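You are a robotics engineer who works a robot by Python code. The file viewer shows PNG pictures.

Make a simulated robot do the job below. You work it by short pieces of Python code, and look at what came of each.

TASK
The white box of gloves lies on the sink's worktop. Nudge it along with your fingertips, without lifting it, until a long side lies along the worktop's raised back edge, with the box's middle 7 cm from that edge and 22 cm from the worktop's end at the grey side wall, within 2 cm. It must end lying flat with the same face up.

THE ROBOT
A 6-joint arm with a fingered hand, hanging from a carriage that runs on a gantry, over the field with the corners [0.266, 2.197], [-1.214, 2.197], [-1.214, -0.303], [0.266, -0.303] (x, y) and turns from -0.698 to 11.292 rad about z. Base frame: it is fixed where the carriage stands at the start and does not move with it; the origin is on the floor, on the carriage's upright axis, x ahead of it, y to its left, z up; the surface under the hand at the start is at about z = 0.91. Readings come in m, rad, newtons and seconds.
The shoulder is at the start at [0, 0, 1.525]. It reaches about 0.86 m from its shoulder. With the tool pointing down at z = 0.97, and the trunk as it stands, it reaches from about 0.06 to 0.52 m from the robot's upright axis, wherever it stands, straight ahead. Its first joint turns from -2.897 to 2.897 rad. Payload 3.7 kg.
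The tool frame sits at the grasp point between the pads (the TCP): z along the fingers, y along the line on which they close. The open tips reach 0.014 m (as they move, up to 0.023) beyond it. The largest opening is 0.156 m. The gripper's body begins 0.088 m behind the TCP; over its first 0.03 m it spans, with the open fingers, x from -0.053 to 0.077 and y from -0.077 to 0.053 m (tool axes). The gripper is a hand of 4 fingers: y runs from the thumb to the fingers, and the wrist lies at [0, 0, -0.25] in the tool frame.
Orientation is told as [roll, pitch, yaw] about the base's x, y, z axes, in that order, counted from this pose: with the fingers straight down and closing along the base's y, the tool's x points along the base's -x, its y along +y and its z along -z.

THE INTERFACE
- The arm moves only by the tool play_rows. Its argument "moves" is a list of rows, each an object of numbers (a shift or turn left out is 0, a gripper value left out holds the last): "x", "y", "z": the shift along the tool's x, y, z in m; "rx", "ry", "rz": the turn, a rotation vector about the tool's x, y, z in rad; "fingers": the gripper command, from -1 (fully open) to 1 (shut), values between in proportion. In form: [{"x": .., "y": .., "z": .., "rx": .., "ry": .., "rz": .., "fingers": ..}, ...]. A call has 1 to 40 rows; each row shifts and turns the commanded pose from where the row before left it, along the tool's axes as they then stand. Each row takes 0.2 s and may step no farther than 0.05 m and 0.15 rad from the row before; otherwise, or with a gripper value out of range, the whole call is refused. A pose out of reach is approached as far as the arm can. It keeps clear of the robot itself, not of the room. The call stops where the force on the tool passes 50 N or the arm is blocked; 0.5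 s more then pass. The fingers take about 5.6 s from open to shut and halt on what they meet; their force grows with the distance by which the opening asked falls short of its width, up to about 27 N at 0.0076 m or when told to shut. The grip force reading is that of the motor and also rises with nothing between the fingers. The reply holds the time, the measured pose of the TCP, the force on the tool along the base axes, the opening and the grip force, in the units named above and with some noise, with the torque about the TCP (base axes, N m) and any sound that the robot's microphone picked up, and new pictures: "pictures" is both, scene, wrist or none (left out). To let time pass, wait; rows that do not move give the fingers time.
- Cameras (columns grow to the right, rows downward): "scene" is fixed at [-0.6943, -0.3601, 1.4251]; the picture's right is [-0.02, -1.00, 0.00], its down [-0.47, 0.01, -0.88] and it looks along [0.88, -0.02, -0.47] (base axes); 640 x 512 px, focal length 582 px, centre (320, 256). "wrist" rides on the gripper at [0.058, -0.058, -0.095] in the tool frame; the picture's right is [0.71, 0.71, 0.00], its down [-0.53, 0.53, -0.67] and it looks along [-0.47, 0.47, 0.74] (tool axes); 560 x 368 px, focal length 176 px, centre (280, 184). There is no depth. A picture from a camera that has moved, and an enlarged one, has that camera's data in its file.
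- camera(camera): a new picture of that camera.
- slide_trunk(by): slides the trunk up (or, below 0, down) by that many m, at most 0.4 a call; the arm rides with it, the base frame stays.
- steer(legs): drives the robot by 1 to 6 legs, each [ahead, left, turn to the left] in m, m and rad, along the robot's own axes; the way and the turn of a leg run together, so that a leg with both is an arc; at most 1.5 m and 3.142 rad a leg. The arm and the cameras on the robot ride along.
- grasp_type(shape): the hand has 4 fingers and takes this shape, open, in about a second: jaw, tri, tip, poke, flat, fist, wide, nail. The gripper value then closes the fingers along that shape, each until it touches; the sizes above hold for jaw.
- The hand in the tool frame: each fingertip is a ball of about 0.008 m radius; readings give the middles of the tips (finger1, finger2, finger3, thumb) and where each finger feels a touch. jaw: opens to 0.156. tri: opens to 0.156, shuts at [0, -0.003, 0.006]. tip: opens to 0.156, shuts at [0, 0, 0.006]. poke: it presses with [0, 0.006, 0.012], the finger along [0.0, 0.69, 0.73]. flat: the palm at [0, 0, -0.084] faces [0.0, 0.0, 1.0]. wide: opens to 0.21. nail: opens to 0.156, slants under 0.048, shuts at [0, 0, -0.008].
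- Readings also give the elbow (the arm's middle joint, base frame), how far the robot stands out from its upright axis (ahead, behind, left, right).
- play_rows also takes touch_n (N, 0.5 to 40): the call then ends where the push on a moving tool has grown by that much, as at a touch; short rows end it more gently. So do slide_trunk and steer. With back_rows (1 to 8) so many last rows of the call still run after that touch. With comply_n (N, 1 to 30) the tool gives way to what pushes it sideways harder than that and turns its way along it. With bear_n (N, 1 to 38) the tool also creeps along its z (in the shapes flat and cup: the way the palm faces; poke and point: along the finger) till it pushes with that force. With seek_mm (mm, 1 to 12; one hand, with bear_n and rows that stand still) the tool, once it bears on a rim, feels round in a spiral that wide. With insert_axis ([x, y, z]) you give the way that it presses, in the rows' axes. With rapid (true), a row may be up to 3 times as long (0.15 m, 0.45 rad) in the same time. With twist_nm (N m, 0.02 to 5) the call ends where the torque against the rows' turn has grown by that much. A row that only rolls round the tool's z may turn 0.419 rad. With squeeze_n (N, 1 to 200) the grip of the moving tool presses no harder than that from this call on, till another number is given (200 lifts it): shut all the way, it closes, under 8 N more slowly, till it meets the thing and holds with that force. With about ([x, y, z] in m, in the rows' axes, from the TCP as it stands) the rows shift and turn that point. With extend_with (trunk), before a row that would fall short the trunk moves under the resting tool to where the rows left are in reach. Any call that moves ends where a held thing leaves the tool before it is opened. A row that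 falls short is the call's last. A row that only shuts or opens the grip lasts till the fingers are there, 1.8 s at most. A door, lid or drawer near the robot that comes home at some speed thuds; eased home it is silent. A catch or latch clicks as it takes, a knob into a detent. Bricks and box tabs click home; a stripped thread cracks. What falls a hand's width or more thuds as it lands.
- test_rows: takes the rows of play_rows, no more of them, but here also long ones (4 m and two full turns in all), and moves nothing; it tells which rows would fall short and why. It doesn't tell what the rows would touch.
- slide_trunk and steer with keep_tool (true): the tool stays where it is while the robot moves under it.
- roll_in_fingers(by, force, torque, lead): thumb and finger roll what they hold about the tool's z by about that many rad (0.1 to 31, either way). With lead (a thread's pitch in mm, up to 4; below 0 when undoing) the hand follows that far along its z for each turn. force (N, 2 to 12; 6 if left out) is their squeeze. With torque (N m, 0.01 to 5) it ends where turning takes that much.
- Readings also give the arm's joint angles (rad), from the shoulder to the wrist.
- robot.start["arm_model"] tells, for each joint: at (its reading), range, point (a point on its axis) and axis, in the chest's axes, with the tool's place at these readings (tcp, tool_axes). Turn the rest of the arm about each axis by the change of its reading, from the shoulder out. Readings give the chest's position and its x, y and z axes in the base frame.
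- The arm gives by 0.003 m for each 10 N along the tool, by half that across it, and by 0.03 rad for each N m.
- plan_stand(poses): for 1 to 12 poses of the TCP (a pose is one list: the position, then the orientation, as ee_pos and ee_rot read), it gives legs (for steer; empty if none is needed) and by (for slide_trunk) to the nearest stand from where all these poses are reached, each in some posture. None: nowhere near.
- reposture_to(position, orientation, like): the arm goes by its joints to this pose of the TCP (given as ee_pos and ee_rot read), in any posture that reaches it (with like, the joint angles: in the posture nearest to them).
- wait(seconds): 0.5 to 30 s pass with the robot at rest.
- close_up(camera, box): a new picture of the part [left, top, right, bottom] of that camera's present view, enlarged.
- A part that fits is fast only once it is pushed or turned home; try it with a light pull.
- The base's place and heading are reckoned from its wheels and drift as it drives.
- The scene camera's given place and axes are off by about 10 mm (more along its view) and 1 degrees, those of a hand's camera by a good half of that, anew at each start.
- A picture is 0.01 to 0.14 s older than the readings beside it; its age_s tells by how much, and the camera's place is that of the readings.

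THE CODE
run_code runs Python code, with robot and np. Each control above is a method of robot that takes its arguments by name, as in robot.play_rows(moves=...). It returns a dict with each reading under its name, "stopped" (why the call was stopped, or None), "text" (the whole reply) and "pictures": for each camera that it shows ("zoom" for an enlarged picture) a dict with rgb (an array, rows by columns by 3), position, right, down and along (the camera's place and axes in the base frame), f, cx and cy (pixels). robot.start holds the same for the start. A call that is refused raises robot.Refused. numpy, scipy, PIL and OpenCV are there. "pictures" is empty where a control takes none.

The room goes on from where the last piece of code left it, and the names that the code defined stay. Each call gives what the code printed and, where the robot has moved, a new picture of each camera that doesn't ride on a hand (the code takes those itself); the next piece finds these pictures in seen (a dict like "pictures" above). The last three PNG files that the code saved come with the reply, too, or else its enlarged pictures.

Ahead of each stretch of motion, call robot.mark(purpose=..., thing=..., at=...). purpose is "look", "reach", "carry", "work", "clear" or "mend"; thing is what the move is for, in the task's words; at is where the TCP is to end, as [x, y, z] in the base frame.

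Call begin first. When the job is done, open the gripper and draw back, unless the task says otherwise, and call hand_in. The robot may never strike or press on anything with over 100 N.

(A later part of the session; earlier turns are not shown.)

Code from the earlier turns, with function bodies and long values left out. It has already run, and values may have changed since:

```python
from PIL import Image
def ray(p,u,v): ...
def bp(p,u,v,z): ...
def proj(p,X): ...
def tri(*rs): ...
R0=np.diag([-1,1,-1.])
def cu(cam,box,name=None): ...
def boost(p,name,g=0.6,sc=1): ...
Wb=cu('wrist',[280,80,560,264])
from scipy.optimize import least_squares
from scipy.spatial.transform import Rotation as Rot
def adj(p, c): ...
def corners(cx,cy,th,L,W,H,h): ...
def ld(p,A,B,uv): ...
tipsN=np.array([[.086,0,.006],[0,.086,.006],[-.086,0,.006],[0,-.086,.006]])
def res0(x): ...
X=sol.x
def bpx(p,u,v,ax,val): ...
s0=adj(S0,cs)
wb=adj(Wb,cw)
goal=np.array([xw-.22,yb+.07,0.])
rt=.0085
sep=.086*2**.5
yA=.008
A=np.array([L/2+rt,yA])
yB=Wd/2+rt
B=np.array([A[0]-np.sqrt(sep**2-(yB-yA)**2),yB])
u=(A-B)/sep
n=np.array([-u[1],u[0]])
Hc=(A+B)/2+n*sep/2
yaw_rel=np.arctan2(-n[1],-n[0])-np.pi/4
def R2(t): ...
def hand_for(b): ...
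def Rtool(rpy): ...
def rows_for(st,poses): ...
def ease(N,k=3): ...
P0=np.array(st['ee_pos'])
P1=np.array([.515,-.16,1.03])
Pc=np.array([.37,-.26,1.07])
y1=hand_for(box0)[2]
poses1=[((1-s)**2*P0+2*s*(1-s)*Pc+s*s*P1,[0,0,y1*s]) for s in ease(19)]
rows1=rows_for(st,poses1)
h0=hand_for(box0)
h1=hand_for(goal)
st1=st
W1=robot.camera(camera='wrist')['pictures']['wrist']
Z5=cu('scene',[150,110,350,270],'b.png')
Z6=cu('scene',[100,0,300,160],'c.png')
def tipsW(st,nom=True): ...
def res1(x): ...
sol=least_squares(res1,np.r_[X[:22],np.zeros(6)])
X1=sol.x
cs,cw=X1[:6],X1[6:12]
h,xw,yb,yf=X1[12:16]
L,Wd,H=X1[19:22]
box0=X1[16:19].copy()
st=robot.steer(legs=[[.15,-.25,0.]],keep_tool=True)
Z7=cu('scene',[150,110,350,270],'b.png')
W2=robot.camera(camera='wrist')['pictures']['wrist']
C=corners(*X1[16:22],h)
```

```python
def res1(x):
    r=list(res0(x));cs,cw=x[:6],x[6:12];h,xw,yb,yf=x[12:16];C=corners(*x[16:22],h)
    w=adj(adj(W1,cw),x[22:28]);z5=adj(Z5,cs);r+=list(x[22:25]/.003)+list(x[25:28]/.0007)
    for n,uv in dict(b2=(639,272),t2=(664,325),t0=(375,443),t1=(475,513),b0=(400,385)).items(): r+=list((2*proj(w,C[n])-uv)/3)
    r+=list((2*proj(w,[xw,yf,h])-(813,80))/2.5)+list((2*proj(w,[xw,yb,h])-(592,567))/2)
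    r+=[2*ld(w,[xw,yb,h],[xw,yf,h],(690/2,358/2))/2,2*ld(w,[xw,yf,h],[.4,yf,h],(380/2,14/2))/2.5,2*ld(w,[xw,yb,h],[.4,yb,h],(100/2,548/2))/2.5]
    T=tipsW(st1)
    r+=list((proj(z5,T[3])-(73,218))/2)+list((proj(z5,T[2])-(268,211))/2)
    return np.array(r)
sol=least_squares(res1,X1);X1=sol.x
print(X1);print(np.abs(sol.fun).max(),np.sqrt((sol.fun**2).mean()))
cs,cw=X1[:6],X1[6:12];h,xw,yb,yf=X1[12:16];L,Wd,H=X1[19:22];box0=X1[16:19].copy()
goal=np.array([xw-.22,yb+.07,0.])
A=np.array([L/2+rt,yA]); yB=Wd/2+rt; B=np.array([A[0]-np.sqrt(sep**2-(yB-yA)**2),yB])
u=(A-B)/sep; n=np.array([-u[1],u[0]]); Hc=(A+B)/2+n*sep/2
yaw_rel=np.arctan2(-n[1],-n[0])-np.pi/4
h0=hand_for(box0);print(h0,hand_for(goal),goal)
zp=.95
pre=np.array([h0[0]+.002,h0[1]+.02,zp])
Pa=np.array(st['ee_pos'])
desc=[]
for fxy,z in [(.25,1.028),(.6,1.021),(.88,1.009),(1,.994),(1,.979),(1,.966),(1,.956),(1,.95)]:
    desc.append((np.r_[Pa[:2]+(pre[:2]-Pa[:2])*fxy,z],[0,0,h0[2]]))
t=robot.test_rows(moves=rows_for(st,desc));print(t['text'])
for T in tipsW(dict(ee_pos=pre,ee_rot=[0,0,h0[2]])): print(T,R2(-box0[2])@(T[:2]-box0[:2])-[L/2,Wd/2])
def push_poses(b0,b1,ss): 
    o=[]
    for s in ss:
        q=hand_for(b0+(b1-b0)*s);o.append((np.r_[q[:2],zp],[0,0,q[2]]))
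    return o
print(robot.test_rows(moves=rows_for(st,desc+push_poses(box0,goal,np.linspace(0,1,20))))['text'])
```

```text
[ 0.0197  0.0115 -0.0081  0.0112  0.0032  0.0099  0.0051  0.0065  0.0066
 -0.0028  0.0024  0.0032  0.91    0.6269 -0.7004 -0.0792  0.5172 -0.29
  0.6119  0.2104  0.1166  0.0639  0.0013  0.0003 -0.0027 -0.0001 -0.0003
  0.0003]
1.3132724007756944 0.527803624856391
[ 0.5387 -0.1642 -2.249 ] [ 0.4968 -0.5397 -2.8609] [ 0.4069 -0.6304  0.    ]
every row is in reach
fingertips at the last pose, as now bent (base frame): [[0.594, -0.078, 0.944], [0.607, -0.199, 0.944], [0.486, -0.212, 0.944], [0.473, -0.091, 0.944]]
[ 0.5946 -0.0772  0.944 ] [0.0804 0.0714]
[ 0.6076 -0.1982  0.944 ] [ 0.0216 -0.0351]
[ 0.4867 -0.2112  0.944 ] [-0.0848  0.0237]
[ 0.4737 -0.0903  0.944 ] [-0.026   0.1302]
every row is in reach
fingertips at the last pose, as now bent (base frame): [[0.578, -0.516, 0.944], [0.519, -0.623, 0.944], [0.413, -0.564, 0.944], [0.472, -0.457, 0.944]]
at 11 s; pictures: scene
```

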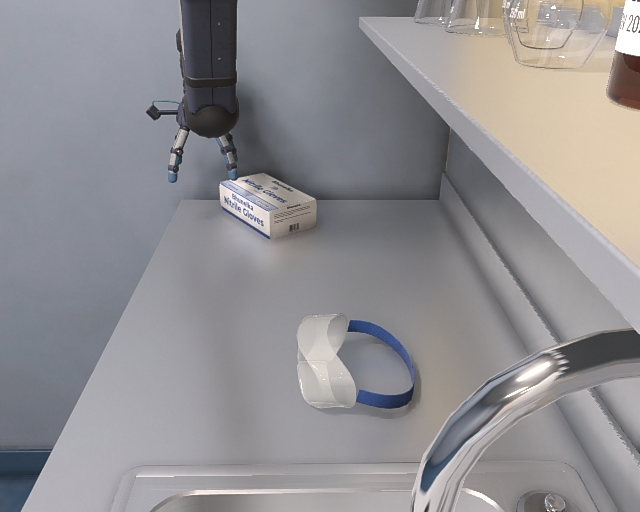

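```python
zp=.959
pre=np.array([h0[0]+.002,h0[1]+.02,zp])
desc=[]
for fxy,z in [(.25,1.028),(.6,1.021),(.88,1.009),(1,.994),(1,.979),(1,.967)]:
    desc.append((np.r_[Pa[:2]+(pre[:2]-Pa[:2])*fxy,z],[0,0,h0[2]]))
desc+= [(np.r_[h0[0]+.0017,h0[1]+.017,.961],[0,0,h0[2]]),(np.r_[h0[0]+.001,h0[1]+.011,zp],[0,0,h0[2]])]
robot.mark(purpose='reach',thing='white box of gloves',at=[float(v) for v in desc[-1][0]])
st=robot.play_rows(moves=rows_for(st,desc));print(st['text'])
if not st['stopped'] and np.linalg.norm(st['force'])<3:
    ss=np.r_[-.018,-.003,.015,np.arange(.04,.3,.03)]
    pp=push_poses(box0,goal,ss)
    robot.mark(purpose='work',thing='white box of gloves',at=[float(v) for v in pp[-1][0]])
    st=robot.play_rows(moves=rows_for(st,pp));print(st['text'])
Z8=cu('scene',[205,150,355,270],'b.png')
W3=robot.camera(camera='wrist')['pictures']['wrist'];boost(W3,'a.png',.8,2)
from PIL import ImageDraw
def overlay(p,c,b,name,sc=1,g=.8):
    a=(255*(p['rgb']/255.)**g).astype(np.uint8); im=Image.fromarray(a);im=im.resize((im.width*sc,im.height*sc),Image.LANCZOS)
    d=ImageDraw.Draw(im);C=corners(*b,L,Wd,H,h);q=adj(p,c)
    for k in C:
        x,y=sc*proj(q,C[k]);d.ellipse([x-2,y-2,x+2,y+2],outline='red');print(k,round(x),round(y),end='; ')
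    print();im.save(name)
bexp=box0+(goal-box0)*ss[-1];print(bexp)
overlay(Z8,cs,bexp,'b.png');overlay(W3,cw,bexp,'a.png',2)
```

```text
clock: 12.7
ee_pos: [0.5447, -0.1605, 0.9716]
ee_rot: [-0.015, -0.071, -2.288]
force: [2.8, 9.8, 31.4]
ft_torque: [-2.37, 2.12, -0.46]
gripper_width: 0.1559
finger_force: 0.0
shape: jaw
fingertips: [[0.0856, -0.0008, 0.0058], [0.0002, 0.0861, 0.0064], [-0.0973, -0.0047, 0.0], [-0.0004, -0.0858, 0.0053]]
touch: [-, -, [-0.1011, -0.001, 0.0054], -]
joint angles: [-0.209, 0.365, 0.0, 1.34, -0.15, -1.775, 1.073]
elbow: [0.2996, -0.2179, 1.2184]
joints allow a turn about the tool's z of: [2.094, -4.014]
trunk travel left (down, up): [-0.591, 0.088]
robot x, y, heading: [0.1465, -0.2484, -0.001]
stands out: [0.474, 0.094, 0.207, 0.094]
chest position: [0.1505, -0.2482, 1.5254]
chest axes: [[1.0, -0.0007, 0.0015], [0.0007, 1.0, 0.0015], [-0.0015, -0.0015, 1.0]]
Traceback (most recent call last):
  File "code9", line 24, in <module>
    bexp=box0+(goal-box0)*ss[-1];print(bexp)
                          ^^
NameError: name 'ss' is not defined
at 13 s; pictures: scene, b.png, a.png
```

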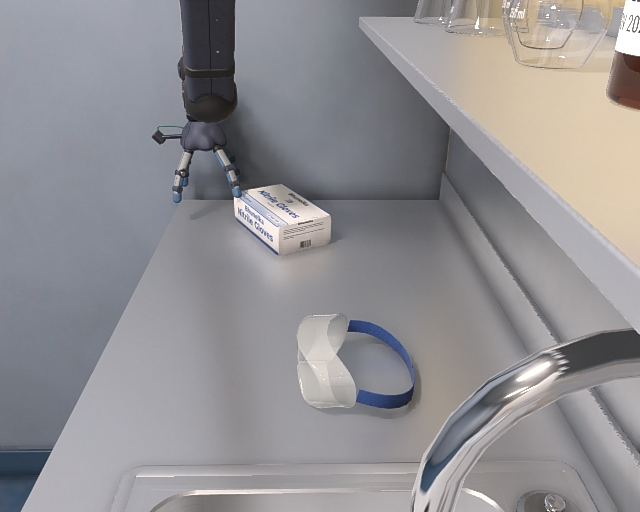

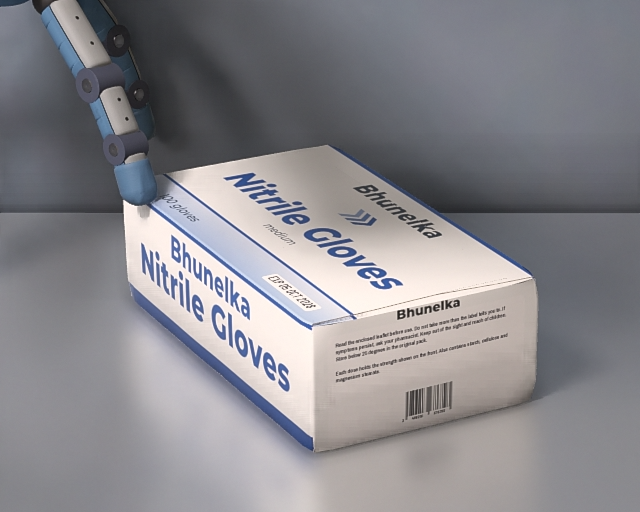

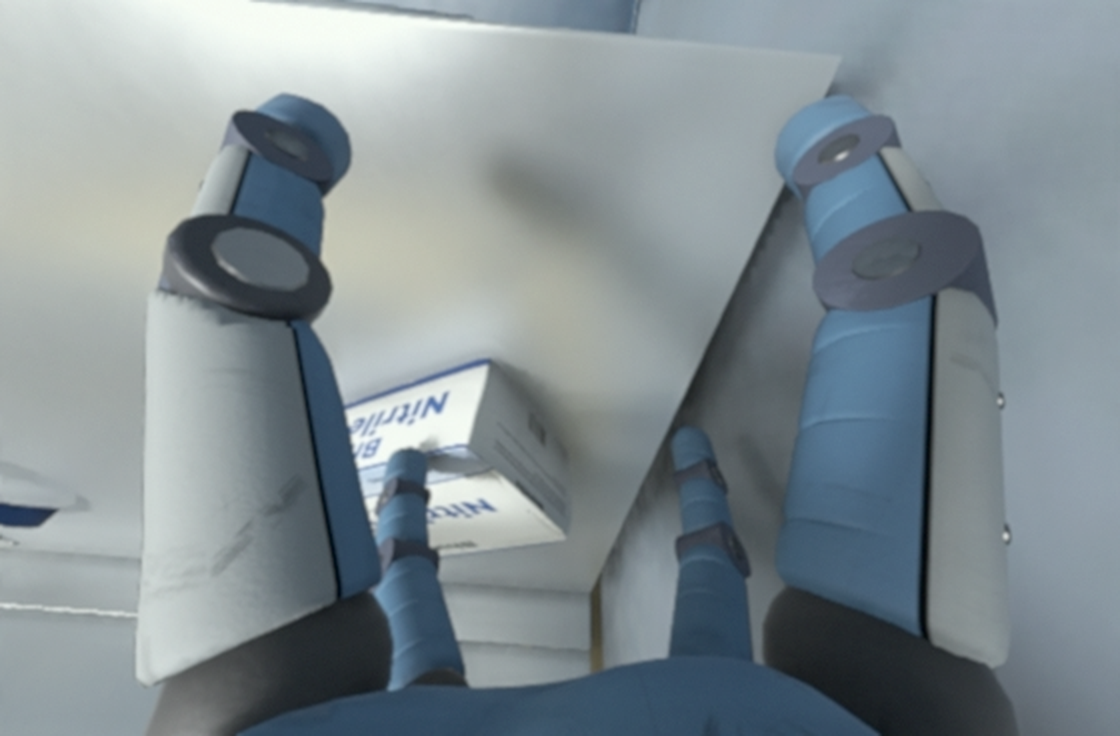

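```python
def fitbox(obs,b,verbose=True):
    def f(x):
        C=corners(*x,L,Wd,H,h);r=[]
        for p,c,sc,sig,pts in obs:
            q=adj(p,c)
            for k,uv in pts.items(): r+=list((sc*proj(q,C[k])-uv)/sig)
        return np.array(r)
    s=least_squares(f,b)
    if verbose: print('box',s.x,np.degrees(s.x[2]),'res',s.fun)
    return s.x
o1=(Z8,cs,1,2,dict(t0=(312,326),t1=(534,278),t3=(329,144),b0=(317,452),b1=(534,400),b2=(131,294)))
o2=(W3,cw,2,3,dict(b2=(491,359),t2=(468,448),t3=(567,539),b3=(568,450)))
fitbox([o1],box0);fitbox([o2],box0);box1=fitbox([o1,o2],box0)
print(hand_for(box1))
for T in tipsW(st,False): print(T,R2(-box1[2])@(T[:2]-box1[:2])-[L/2,Wd/2])
print(robot.test_rows(moves=[dict(x=0)])['text'])
print(np.array(desc[-1][0])+np.array(st['fingertips'])@Rtool(desc[-1][1]).T)
cu('wrist',[160,170,310,290],'a.png');cu('scene',[215,165,295,229],'b.png');
```

```text
box [ 0.4419 -0.3233  0.508 ] 29.10813608854159 res [ 0.0346 -0.4316  1.2742 -0.9328 -0.0703 -0.9976 -1.0651  1.0261 -0.114
  0.1969 -0.0464  0.536 ]
box [ 0.4395 -0.3226  0.4905] 28.104867909931926 res [ 0.4092 -1.2364 -0.6809 -0.1312 -0.048   0.601   0.6008  2.2914]
box [ 0.4412 -0.3234  0.5075] 29.077875272585654 res [ 0.0173 -0.1332  1.3495 -0.6383  0.0392 -0.7884 -1.0812  1.3504 -0.0413
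  0.5176 -0.003   0.7634  0.3912 -1.3731 -0.7162 -0.2638  0.869   0.4283
  1.3697  2.0603]
[ 0.4757 -0.2005 -2.3534]
[ 0.5999 -0.0959  0.9598] [0.144  0.0634]
[ 0.6093 -0.2173  0.9639] [ 0.0932 -0.0472]
[ 0.4774 -0.2306  0.9786] [-0.0285  0.0053]
[ 0.4795 -0.1046  0.9676] [0.0346 0.1143]
every row is in reach
fingertips at the last pose, as now bent (base frame): [[0.593, -0.087, 0.953], [0.606, -0.208, 0.953], [0.474, -0.226, 0.959], [0.472, -0.1, 0.953]]
[[ 0.5928 -0.0861  0.9532]
 [ 0.6068 -0.2071  0.9526]
 [ 0.475  -0.226   0.959 ]
 [ 0.4726 -0.0997  0.9537]]
at 13 s; pictures: scene, a.png, b.png
```

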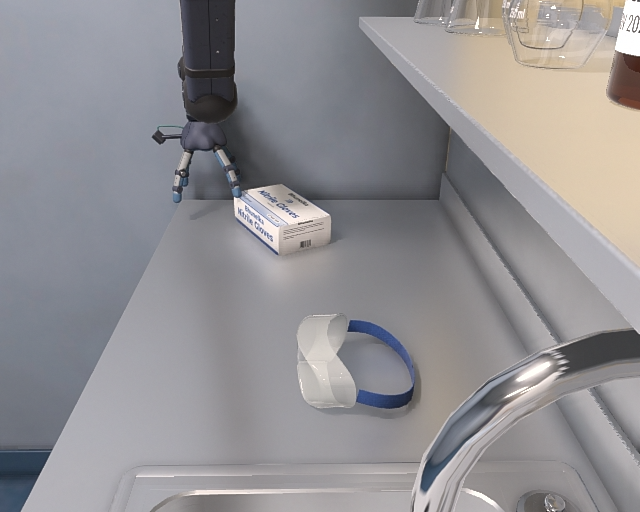

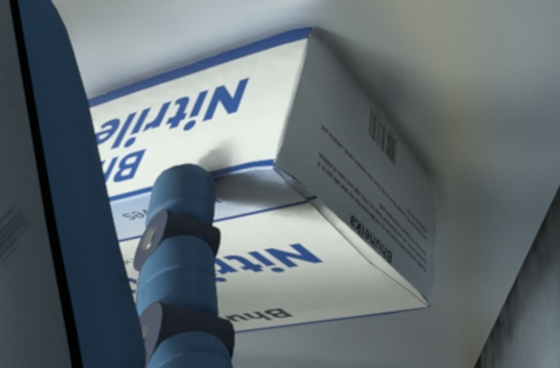

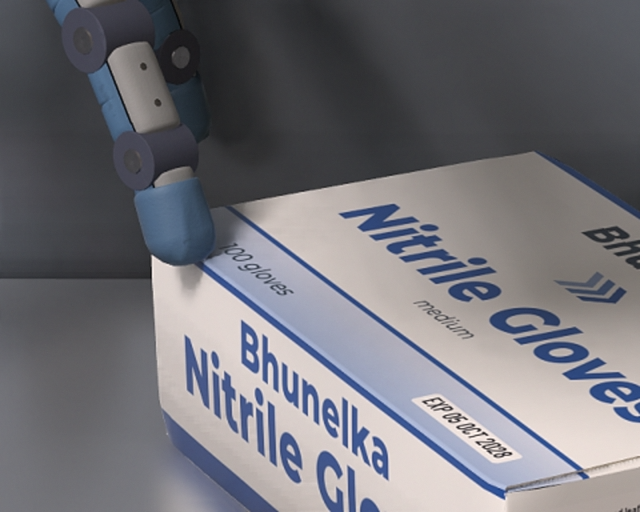

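```python
cmd=dict(ee_pos=desc[-1][0],ee_rot=desc[-1][1])
def play(poses,**k):
    global cmd,st
    st=robot.play_rows(moves=rows_for(cmd,poses),**k)
    cmd=dict(ee_pos=np.array(poses[-1][0]),ee_rot=poses[-1][1]) if not st['stopped'] else dict(ee_pos=np.array(st['ee_pos']),ee_rot=st['ee_rot'])
    print(st['text']);return st
Pq=np.array(cmd['ee_pos'])
up=[(Pq+d,cmd['ee_rot']) for d in np.array([[0,.001,.008],[0,.003,.017],[-.001,.006,.025],[-.002,.009,.029]])]
robot.mark(purpose='mend',thing='white box of gloves',at=[float(v) for v in up[-1][0]])
play(up)
Z8=cu('scene',[205,150,355,270])
W3=robot.camera(camera='wrist')['pictures']['wrist']
overlay(Z8,cs,box1,'b.png');overlay(W3,cw,box1,'a.png',2)
```

```text
clock: 14.0
ee_pos: [0.538, -0.1446, 0.9879]
ee_rot: [-0.003, -0.005, -2.248]
force: [-0.3, 0.0, 0.5]
ft_torque: [-0.02, 0.03, -0.05]
gripper_width: 0.1549
finger_force: 0.1
shape: jaw
fingertips: [[0.0856, -0.0008, 0.0058], [0.0002, 0.0861, 0.0064], [-0.0759, 0.0018, 0.0099], [-0.0004, -0.0858, 0.0053]]
joint angles: [-0.264, 0.311, 0.0, 1.489, -0.007, -1.805, 0.949]
elbow: [0.2822, -0.2132, 1.2116]
joints allow a turn about the tool's z of: [2.094, -3.84]
trunk travel left (down, up): [-0.591, 0.088]
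robot x, y, heading: [0.1465, -0.2484, -0.001]
stands out: [0.467, 0.094, 0.218, 0.094]
chest position: [0.1482, -0.2491, 1.5243]
chest axes: [[1.0, -0.0007, 0.0], [0.0007, 1.0, 0.0], [0.0, 0.0, 1.0]]
b0 315 455; t0 312 326; b1 534 401; t1 537 277; b2 131 296; t2 124 179; b3 331 255; t3 329 142; 
b0 269 441; t0 211 520; b1 374 506; t1 345 576; b2 499 363; t2 483 446; b3 567 458; t3 569 535;
at 14 s; pictures: scene, b.png, a.png
```

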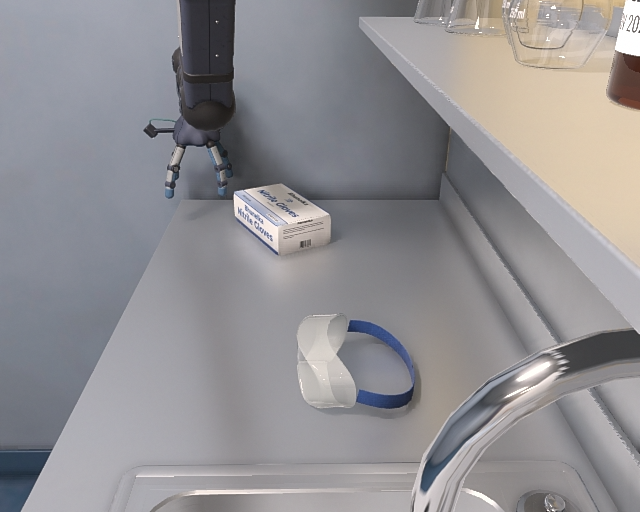

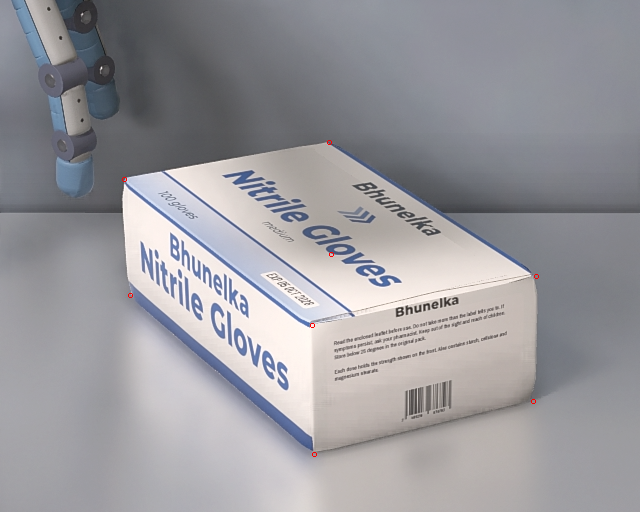

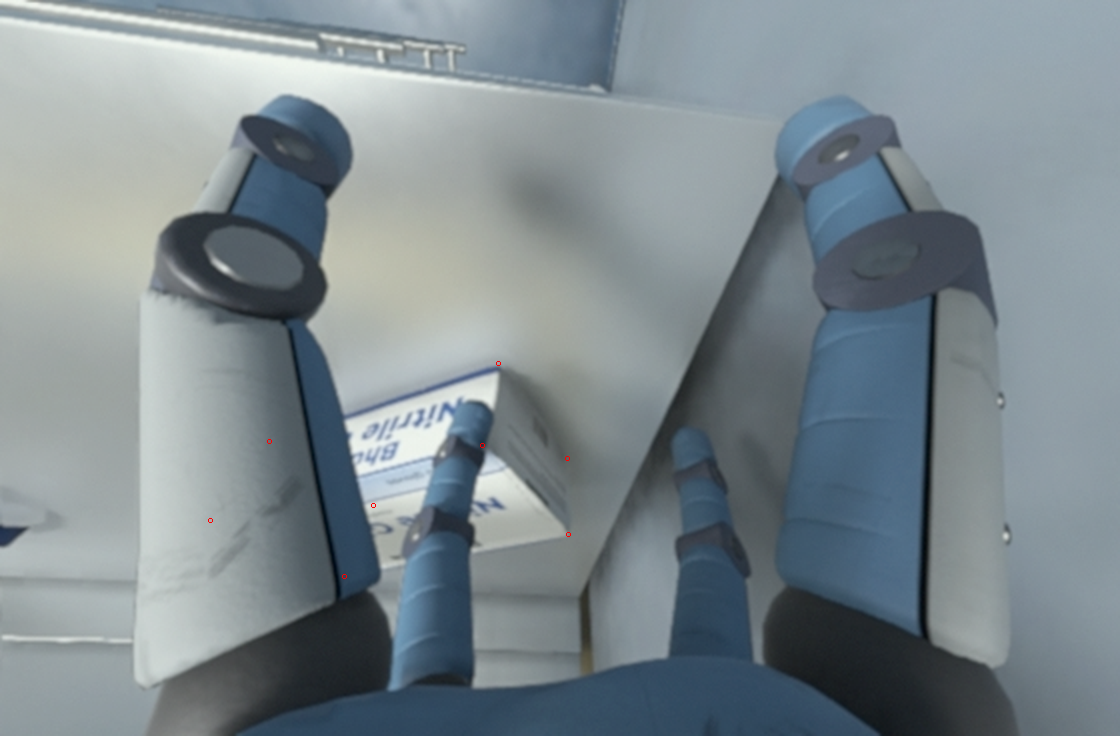

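```python
def contact_frame(tips,yA):
    # hand pose in the box frame that puts finger2 on the end face and finger3 on the long side
    t=(np.array(tips)@R0.T)[:,:2];s=np.linalg.norm(t[1]-t[2])
    A=np.array([L/2+rt,yA]);yB=Wd/2+rt;B=np.array([A[0]-np.sqrt(s*s-(yB-yA)**2),yB])
    d=t[1]-t[2];yr=np.arctan2(*(A-B)[::-1])-np.arctan2(*d[::-1]);yr=(yr+2*np.pi)%(2*np.pi)-2*np.pi
    print('A',A,'B',B);return A-R2(yr)@t[1],yr
Hc,yaw_rel=contact_frame(tipsN,0.002);h1=hand_for(box1);print(Hc,yaw_rel,h1)
pre=np.r_[h1[:2]+R2(box1[2])@[.014,.018],zp]
Pq=np.array(cmd['ee_pos']);yq=cmd['ee_rot'][2]
ap=[(Pq+(pre-Pq)*s,[0,0,yq+(h1[2]-yq)*s]) for s in ease(7,2)]
for P,r in ap:
    T=tipsW(dict(ee_pos=P,ee_rot=r));print([R2(-box1[2])@(t[:2]-box1[:2])-[L/2,Wd/2] for t in T[1:3]],T[1][2])
robot.mark(purpose='reach',thing='white box of gloves',at=[float(v) for v in pre])
play(ap)
Z8=cu('scene',[205,150,355,270])
W3=robot.camera(camera='wrist')['pictures']['wrist']
overlay(Z8,cs,box1,'b.png');overlay(W3,cw,box1,'a.png',2)
```

```text
A [0.1137 0.002 ] B [0.0108 0.0668]
[0.0946 0.0859] -2.91817421324549 [ 0.4822 -0.2024 -2.4107]
[array([ 0.0934, -0.029 ]), array([-0.0181,  0.0196])] 0.9800666666666666
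[array([ 0.0833, -0.0305]), array([-0.0271,  0.0205])] 0.9762
[array([ 0.0682, -0.0326]), array([-0.0405,  0.022 ])] 0.9703999999999999
[array([ 0.053 , -0.0346]), array([-0.0539,  0.0235])] 0.9646
[array([ 0.0377, -0.0365]), array([-0.0672,  0.025 ])] 0.9588
[array([ 0.0276, -0.0377]), array([-0.076,  0.026])] 0.9549333333333333
[array([ 0.0225, -0.0383]), array([-0.0804,  0.0265])] 0.953
clock: 15.8
ee_pos: [0.4842, -0.1804, 0.9602]
ee_rot: [-0.004, 0.002, -2.411]
force: [0.3, 0.6, 0.3]
ft_torque: [0.01, -0.04, -0.02]
gripper_width: 0.1557
finger_force: 0.0
shape: jaw
fingertips: [[0.0856, -0.0008, 0.0058], [0.0002, 0.0861, 0.0064], [-0.086, 0.0007, 0.0073], [-0.0004, -0.0858, 0.0053]]
joint angles: [-0.206, 0.122, 0.0, 1.644, 0.021, -1.766, 1.026]
elbow: [0.2217, -0.2331, 1.1923]
joints allow a turn about the tool's z of: [1.92, -4.014]
trunk travel left (down, up): [-0.591, 0.088]
robot x, y, heading: [0.1465, -0.2484, -0.001]
stands out: [0.412, 0.094, 0.182, 0.094]
chest position: [0.1482, -0.2491, 1.5245]
chest axes: [[1.0, -0.0007, 0.0], [0.0007, 1.0, 0.0], [0.0, 0.0, 1.0]]
b0 315 455; t0 312 326; b1 534 401; t1 537 277; b2 131 296; t2 124 179; b3 331 255; t3 329 142; 
b0 351 475; t0 304 570; b1 461 533; t1 444 616; b2 605 356; t2 622 460; b3 681 462; t3 710 558;
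at 16 s; pictures: scene, b.png, a.png
```

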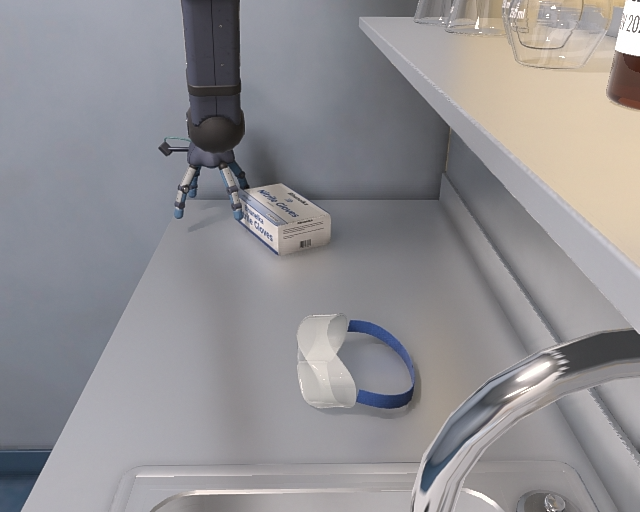

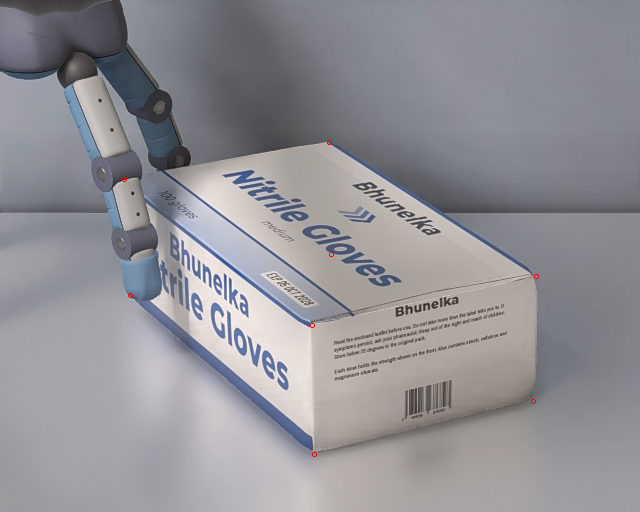

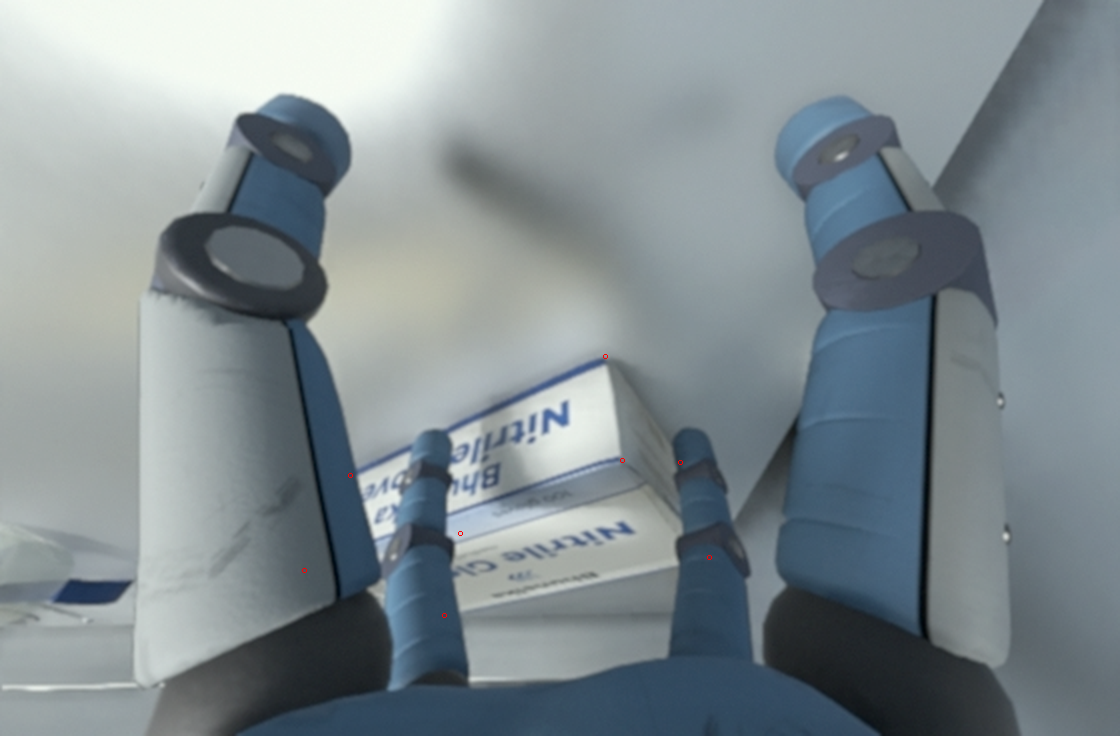

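```python
def arc(b0,b1,s):
    dt=b1[2]-b0[2];c=np.linalg.solve(np.eye(2)-R2(dt),b1[:2]-R2(dt)@b0[:2])
    return np.r_[c+R2(dt*s)@(b0[:2]-c),b0[2]+dt*s]
def hp(b):
    q=hand_for(b);return (np.r_[q[:2],zp],[0,0,q[2]])
c0=hp(box1)
ss=np.r_[.025,np.arange(.055,.52,.035),.535,.55]
pp=[(pre+(c0[0]-pre)*s,c0[1]) for s in (.3,.67,1)]+[hp(arc(box1,goal,s)) for s in ss]
print(robot.test_rows(moves=rows_for(cmd,pp+[hp(arc(box1,goal,s)) for s in (.7,.85,1)]))['text'])
robot.mark(purpose='work',thing='white box of gloves',at=[float(v) for v in pp[-1][0]])
play(pp)
bexp=arc(box1,goal,ss[-1]);print(bexp)
Z8=cu('scene',[270,155,420,275])
W3=robot.camera(camera='wrist')['pictures']['wrist']
overlay(Z8,cs,bexp,'b.png');overlay(W3,cw,bexp,'a.png',2)
```

```text
every row is in reach
fingertips at the last pose, as now bent (base frame): [[0.584, -0.526, 0.953], [0.519, -0.629, 0.953], [0.416, -0.564, 0.952], [0.481, -0.461, 0.953]]
clock: 20.3
ee_pos: [0.5124, -0.39, 0.9581]
ee_rot: [-0.003, -0.001, -2.688]
force: [0.2, 0.9, 0.8]
ft_torque: [-0.04, 0.0, -0.03]
gripper_width: 0.1558
finger_force: 0.1
shape: jaw
fingertips: [[0.0856, -0.0008, 0.0058], [0.0002, 0.0861, 0.0064], [-0.0869, 0.0004, 0.007], [-0.0004, -0.0858, 0.0053]]
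touch: [-, [-0.0077, 0.0796, -0.0179], [-0.084, 0.0084, -0.0175], -]
joint angles: [0.367, 0.265, 0.0, 1.447, 0.012, -1.714, 0.74]
elbow: [0.2624, -0.2958, 1.2062]
joints allow a turn about the tool's z of: [2.269, -3.84]
trunk travel left (down, up): [-0.591, 0.088]
robot x, y, heading: [0.1465, -0.2484, -0.001]
stands out: [0.453, 0.094, 0.094, 0.229]
chest position: [0.1482, -0.249, 1.5245]
chest axes: [[1.0, -0.0007, 0.0], [0.0007, 1.0, 0.0002], [0.0, -0.0002, 1.0]]
[ 0.4417 -0.4946  0.2284]
b0 340 428; t0 345 300; b1 578 403; t1 589 277; b2 223 255; t2 225 141; b3 431 237; t3 437 125; 
b0 341 455; t0 289 553; b1 458 520; t1 440 605; b2 614 318; t2 636 420; b3 692 442; t3 726 539;
at 20 s; pictures: scene, b.png, a.png
```

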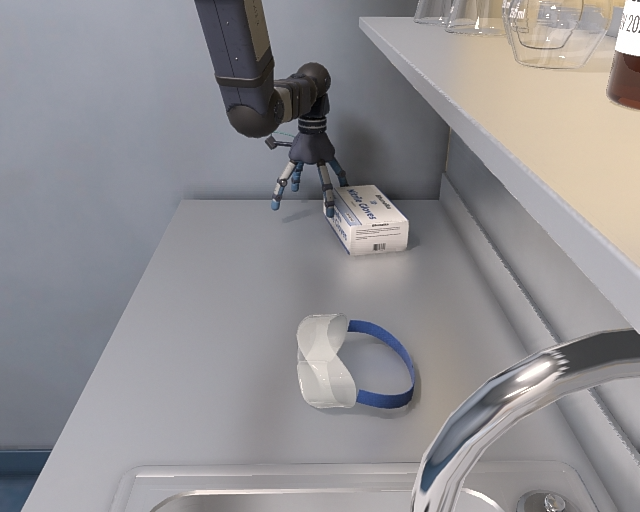

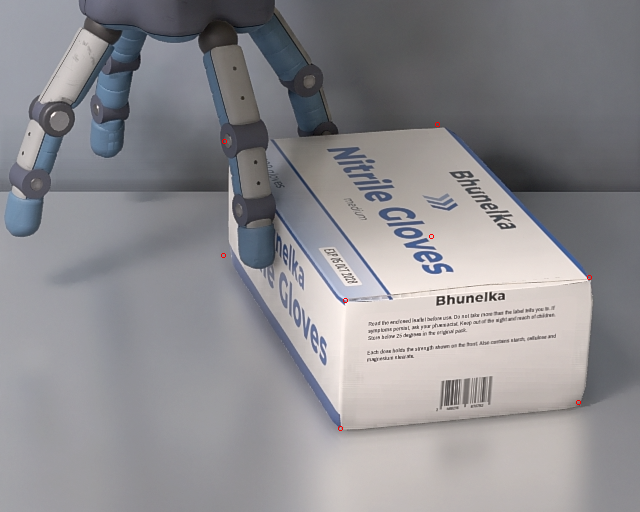

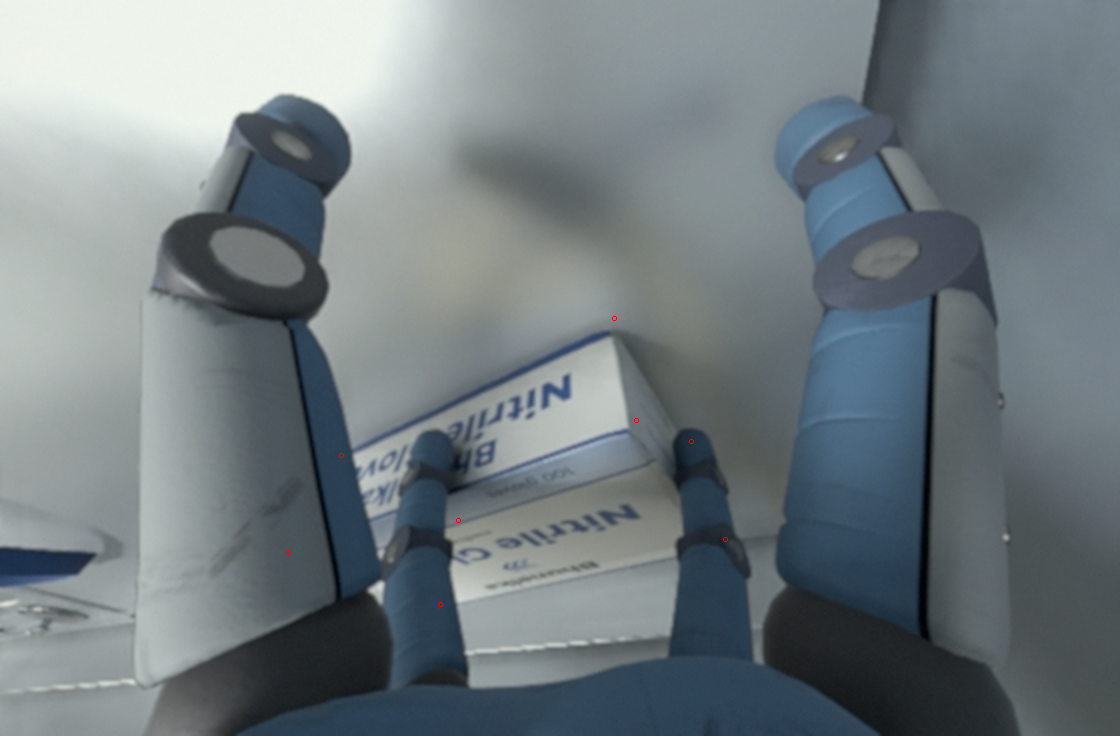

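```python
Pq=np.array(cmd['ee_pos']);back=np.r_[R2(bexp[2])@[.7,.7],0]
zp=.970
ss=np.r_[.565,np.arange(.595,.85,.035),.865,.88]
pp=[(Pq+back*.003+[0,0,.003],cmd['ee_rot']),(Pq+back*.002+[0,0,.011],cmd['ee_rot'])]+[hp(arc(box1,goal,s)) for s in ss]
robot.mark(purpose='work',thing='white box of gloves',at=[float(v) for v in pp[-1][0]])
play(pp)
bexp=arc(box1,goal,ss[-1]);print(bexp)
Z8=cu('scene',[335,160,485,280])
W3=robot.camera(camera='wrist')['pictures']['wrist']
overlay(Z8,cs,bexp,'b.png');overlay(W3,cw,bexp,'a.png',2)
```

```text
clock: 23.4
ee_pos: [0.5059, -0.5034, 0.9705]
ee_rot: [-0.003, 0.0, -2.86]
force: [-0.8, 1.5, -0.3]
ft_torque: [0.04, 0.0, -0.01]
gripper_width: 0.1556
finger_force: 0.0
shape: jaw
fingertips: [[0.0856, -0.0008, 0.0058], [0.0002, 0.0861, 0.0064], [-0.0869, 0.0004, 0.007], [-0.0004, -0.0858, 0.0053]]
touch: [-, [-0.0074, 0.0837, -0.005], [-0.0871, 0.0065, 0.002], -]
joint angles: [0.616, 0.422, 0.0, 1.246, 0.014, -1.669, 0.66]
elbow: [0.289, -0.3472, 1.2294]
joints allow a turn about the tool's z of: [2.443, -3.665]
trunk travel left (down, up): [-0.591, 0.088]
robot x, y, heading: [0.1465, -0.2484, -0.001]
stands out: [0.451, 0.094, 0.094, 0.347]
chest position: [0.1482, -0.249, 1.5245]
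chest axes: [[1.0, -0.0007, 0.0], [0.0007, 1.0, 0.0002], [0.0, -0.0002, 1.0]]
[ 0.4192 -0.595   0.0609]
b0 245 422; t0 255 293; b1 497 415; t1 513 287; b2 167 242; t2 173 128; b3 383 237; t3 395 124; 
b0 350 442; t0 302 532; b1 462 507; t1 446 587; b2 611 305; t2 631 395; b3 687 427; t3 719 516;
at 23 s; pictures: scene, b.png, a.png
```

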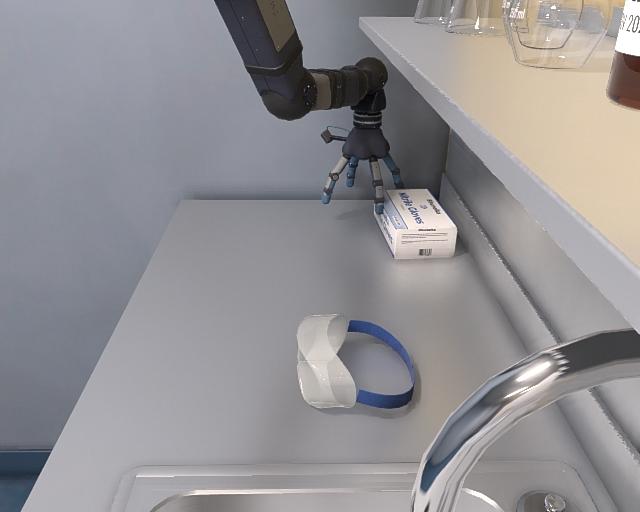

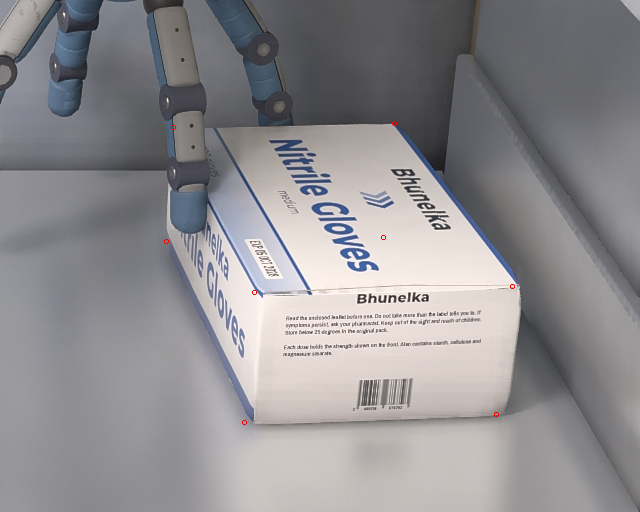

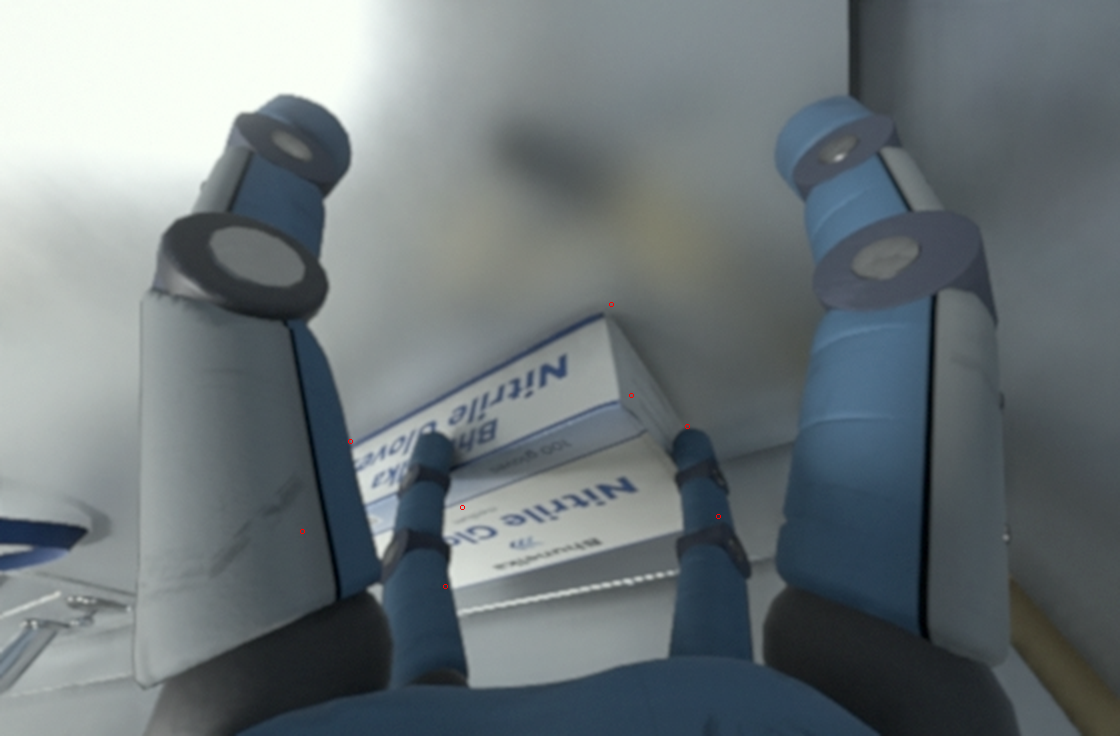

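```python
o1=(Z8,cs,1,2,dict(t0=(263,295),t1=(520,287),t3=(395,124),b0=(255,424),b1=(505,414),b2=(169,243)))
o2=(W3,cw,2,4,dict(b2=(604,313),t2=(621,403)))
bs=fitbox([o1],bexp);b2=fitbox([o1,o2],bexp)
w=adj(W3,cw);z=adj(Z8,cs)
print('end',bp(w,849/2,5/2,h),bp(w,850/2,90/2,h),bp(z,20,170,h),'back',bp(w,760/2,450/2,h),bp(z,639,491,h),bp(z,445,171,h))
# the box's present place in the hand
yaw_rel=cmd['ee_rot'][2]-b2[2];Hc=R2(-b2[2])@(np.array(cmd['ee_pos'])[:2]-b2[:2])
pp=[hp(b2+(goal-b2)*s) for s in ease(8,2)]
print(pp[-1],goal)
robot.mark(purpose='work',thing='white box of gloves',at=[float(v) for v in pp[-1][0]])
play(pp,touch_n=8)
Z8=cu('scene',[350,160,500,280])
W3=robot.camera(camera='wrist')['pictures']['wrist']
overlay(Z8,cs,goal,'b.png');overlay(W3,cw,goal,'a.png',2)
```

```text
box [ 0.4183 -0.5971  0.0757] 4.339841375218643 res [ 0.4409 -0.2379  0.5248 -0.1525  0.2929 -0.17   -0.6217 -0.1508 -0.2401
  0.3968 -0.4411  0.1442]
box [ 0.4173 -0.597   0.0759] 4.34855528097742 res [ 0.4998  0.2475  0.6864  0.3166  0.3562  0.1735 -0.5686  0.3764 -0.0893
  0.9063 -0.4562  0.5321  0.6059 -1.2219  0.9143 -1.0577]
end [ 0.6279 -0.4675  0.91  ] [ 0.6282 -0.4913  0.91  ] [ 0.625  -0.4587  0.91  ] back [ 0.5681 -0.7014  0.91  ] [ 0.2449 -0.7047  0.91  ] [ 0.625  -0.7004  0.91  ]
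(array([ 0.5049, -0.5441,  0.97  ]), [0, 0, np.float64(-2.93317026104463)]) [ 0.4069 -0.6304  0.    ]
clock: 25.7
ee_pos: [0.5029, -0.5437, 0.9687]
ee_rot: [-0.004, 0.0, -2.934]
force: [0.3, 2.1, -0.2]
ft_torque: [0.0, -0.02, -0.05]
gripper_width: 0.1554
finger_force: 0.0
shape: jaw
fingertips: [[0.0856, -0.0008, 0.0058], [0.0002, 0.0861, 0.0064], [-0.0865, 0.0012, 0.0064], [-0.0004, -0.0858, 0.0053]]
touch: [-, [-0.0069, 0.0832, -0.0055], [-0.0866, 0.0083, 0.0016], -]
joint angles: [0.689, 0.506, 0.0, 1.103, 0.03, -1.613, 0.642]
elbow: [0.2995, -0.3702, 1.2472]
joints allow a turn about the tool's z of: [2.967, -3.84]
trunk travel left (down, up): [-0.591, 0.088]
robot x, y, heading: [0.1465, -0.2484, -0.001]
stands out: [0.449, 0.094, 0.094, 0.389]
chest position: [0.1482, -0.249, 1.5245]
chest axes: [[1.0, -0.0007, 0.0], [0.0007, 1.0, 0.0002], [0.0, -0.0002, 1.0]]
b0 248 431; t0 259 301; b1 505 431; t1 523 302; b2 183 248; t2 192 134; b3 404 249; t3 417 134; 
b0 347 446; t0 298 537; b1 461 511; t1 444 591; b2 605 308; t2 622 401; b3 685 430; t3 716 521;
at 26 s; pictures: scene, b.png, a.png
```

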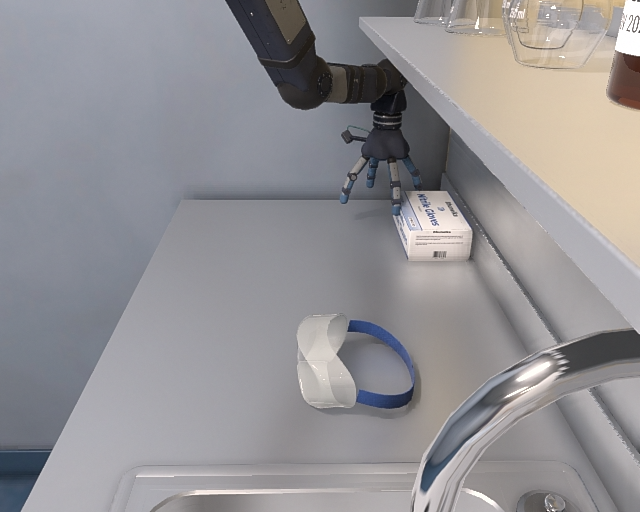

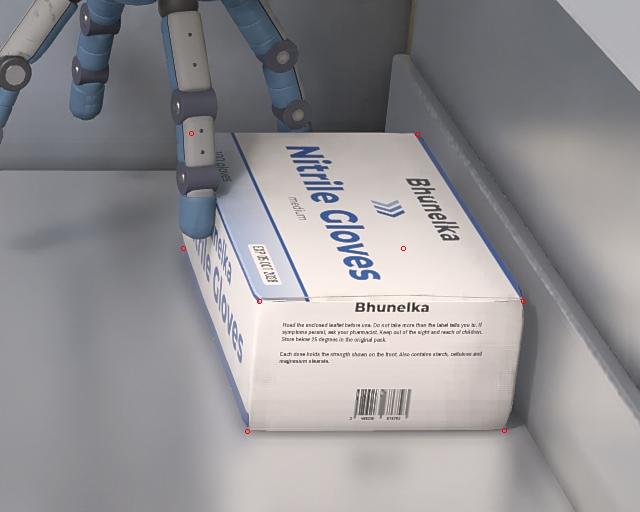

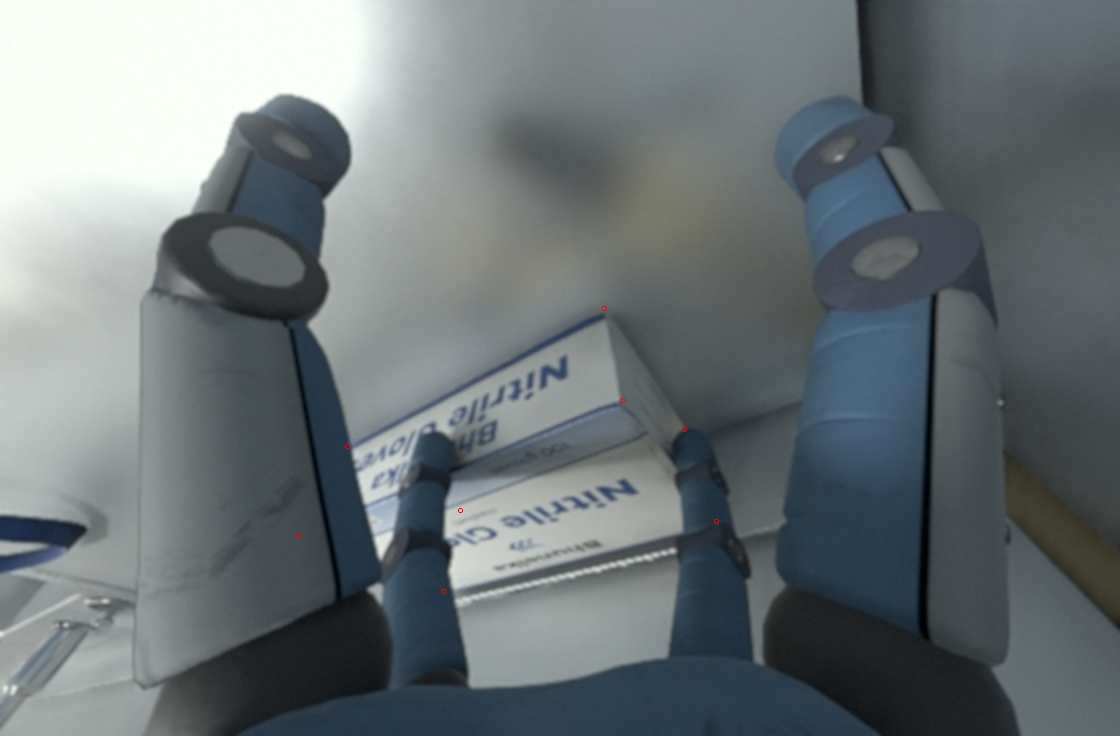

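```python
Pq=np.array(cmd['ee_pos']);r=cmd['ee_rot']
out=[(Pq+d,r) for d in np.array([[.003,.004,0],[.007,.014,0],[.009,.033,0],[.01,.06,0],[.01,.09,.002],[.009,.12,.009],[.008,.148,.021],[.007,.171,.034],[.006,.187,.045],[.005,.194,.05]])]
print(robot.test_rows(moves=rows_for(cmd,out))['text'])
robot.mark(purpose='clear',thing='white box of gloves',at=[float(v) for v in out[-1][0]])
play(out)
Z8=cu('scene',[350,160,500,280])
W3=robot.camera(camera='wrist')['pictures']['wrist']
overlay(Z8,cs,goal,'b.png');overlay(W3,cw,goal,'a.png',2)
```

```text
every row is in reach
fingertips at the last pose, as now bent (base frame): [[0.592, -0.333, 1.014], [0.526, -0.434, 1.014], [0.424, -0.369, 1.014], [0.49, -0.266, 1.014]]
clock: 28.2
ee_pos: [0.5081, -0.3501, 1.019]
ee_rot: [0.002, -0.002, -2.931]
force: [-0.2, -1.0, 0.2]
ft_torque: [0.03, -0.01, 0.0]
gripper_width: 0.1555
finger_force: 0.0
shape: jaw
fingertips: [[0.0856, -0.0008, 0.0058], [0.0002, 0.0861, 0.0064], [-0.0858, 0.0001, 0.0063], [-0.0004, -0.0858, 0.0053]]
joint angles: [0.272, 0.237, 0.0, 1.716, -0.005, -1.953, 1.091]
elbow: [0.256, -0.2783, 1.2022]
joints allow a turn about the tool's z of: [1.92, -4.014]
trunk travel left (down, up): [-0.591, 0.088]
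robot x, y, heading: [0.1465, -0.2484, -0.001]
stands out: [0.454, 0.094, 0.094, 0.196]
chest position: [0.1482, -0.2492, 1.5245]
chest axes: [[1.0, -0.0008, 0.0], [0.0008, 1.0, 0.0], [0.0, 0.0, 1.0]]
b0 248 431; t0 259 301; b1 505 431; t1 523 302; b2 183 248; t2 192 134; b3 404 249; t3 417 134; 
b0 515 496; t0 509 555; b1 569 533; t1 570 587; b2 694 432; t2 718 497; b3 729 487; t3 753 546;
at 28 s; pictures: scene, b.png, a.png
```

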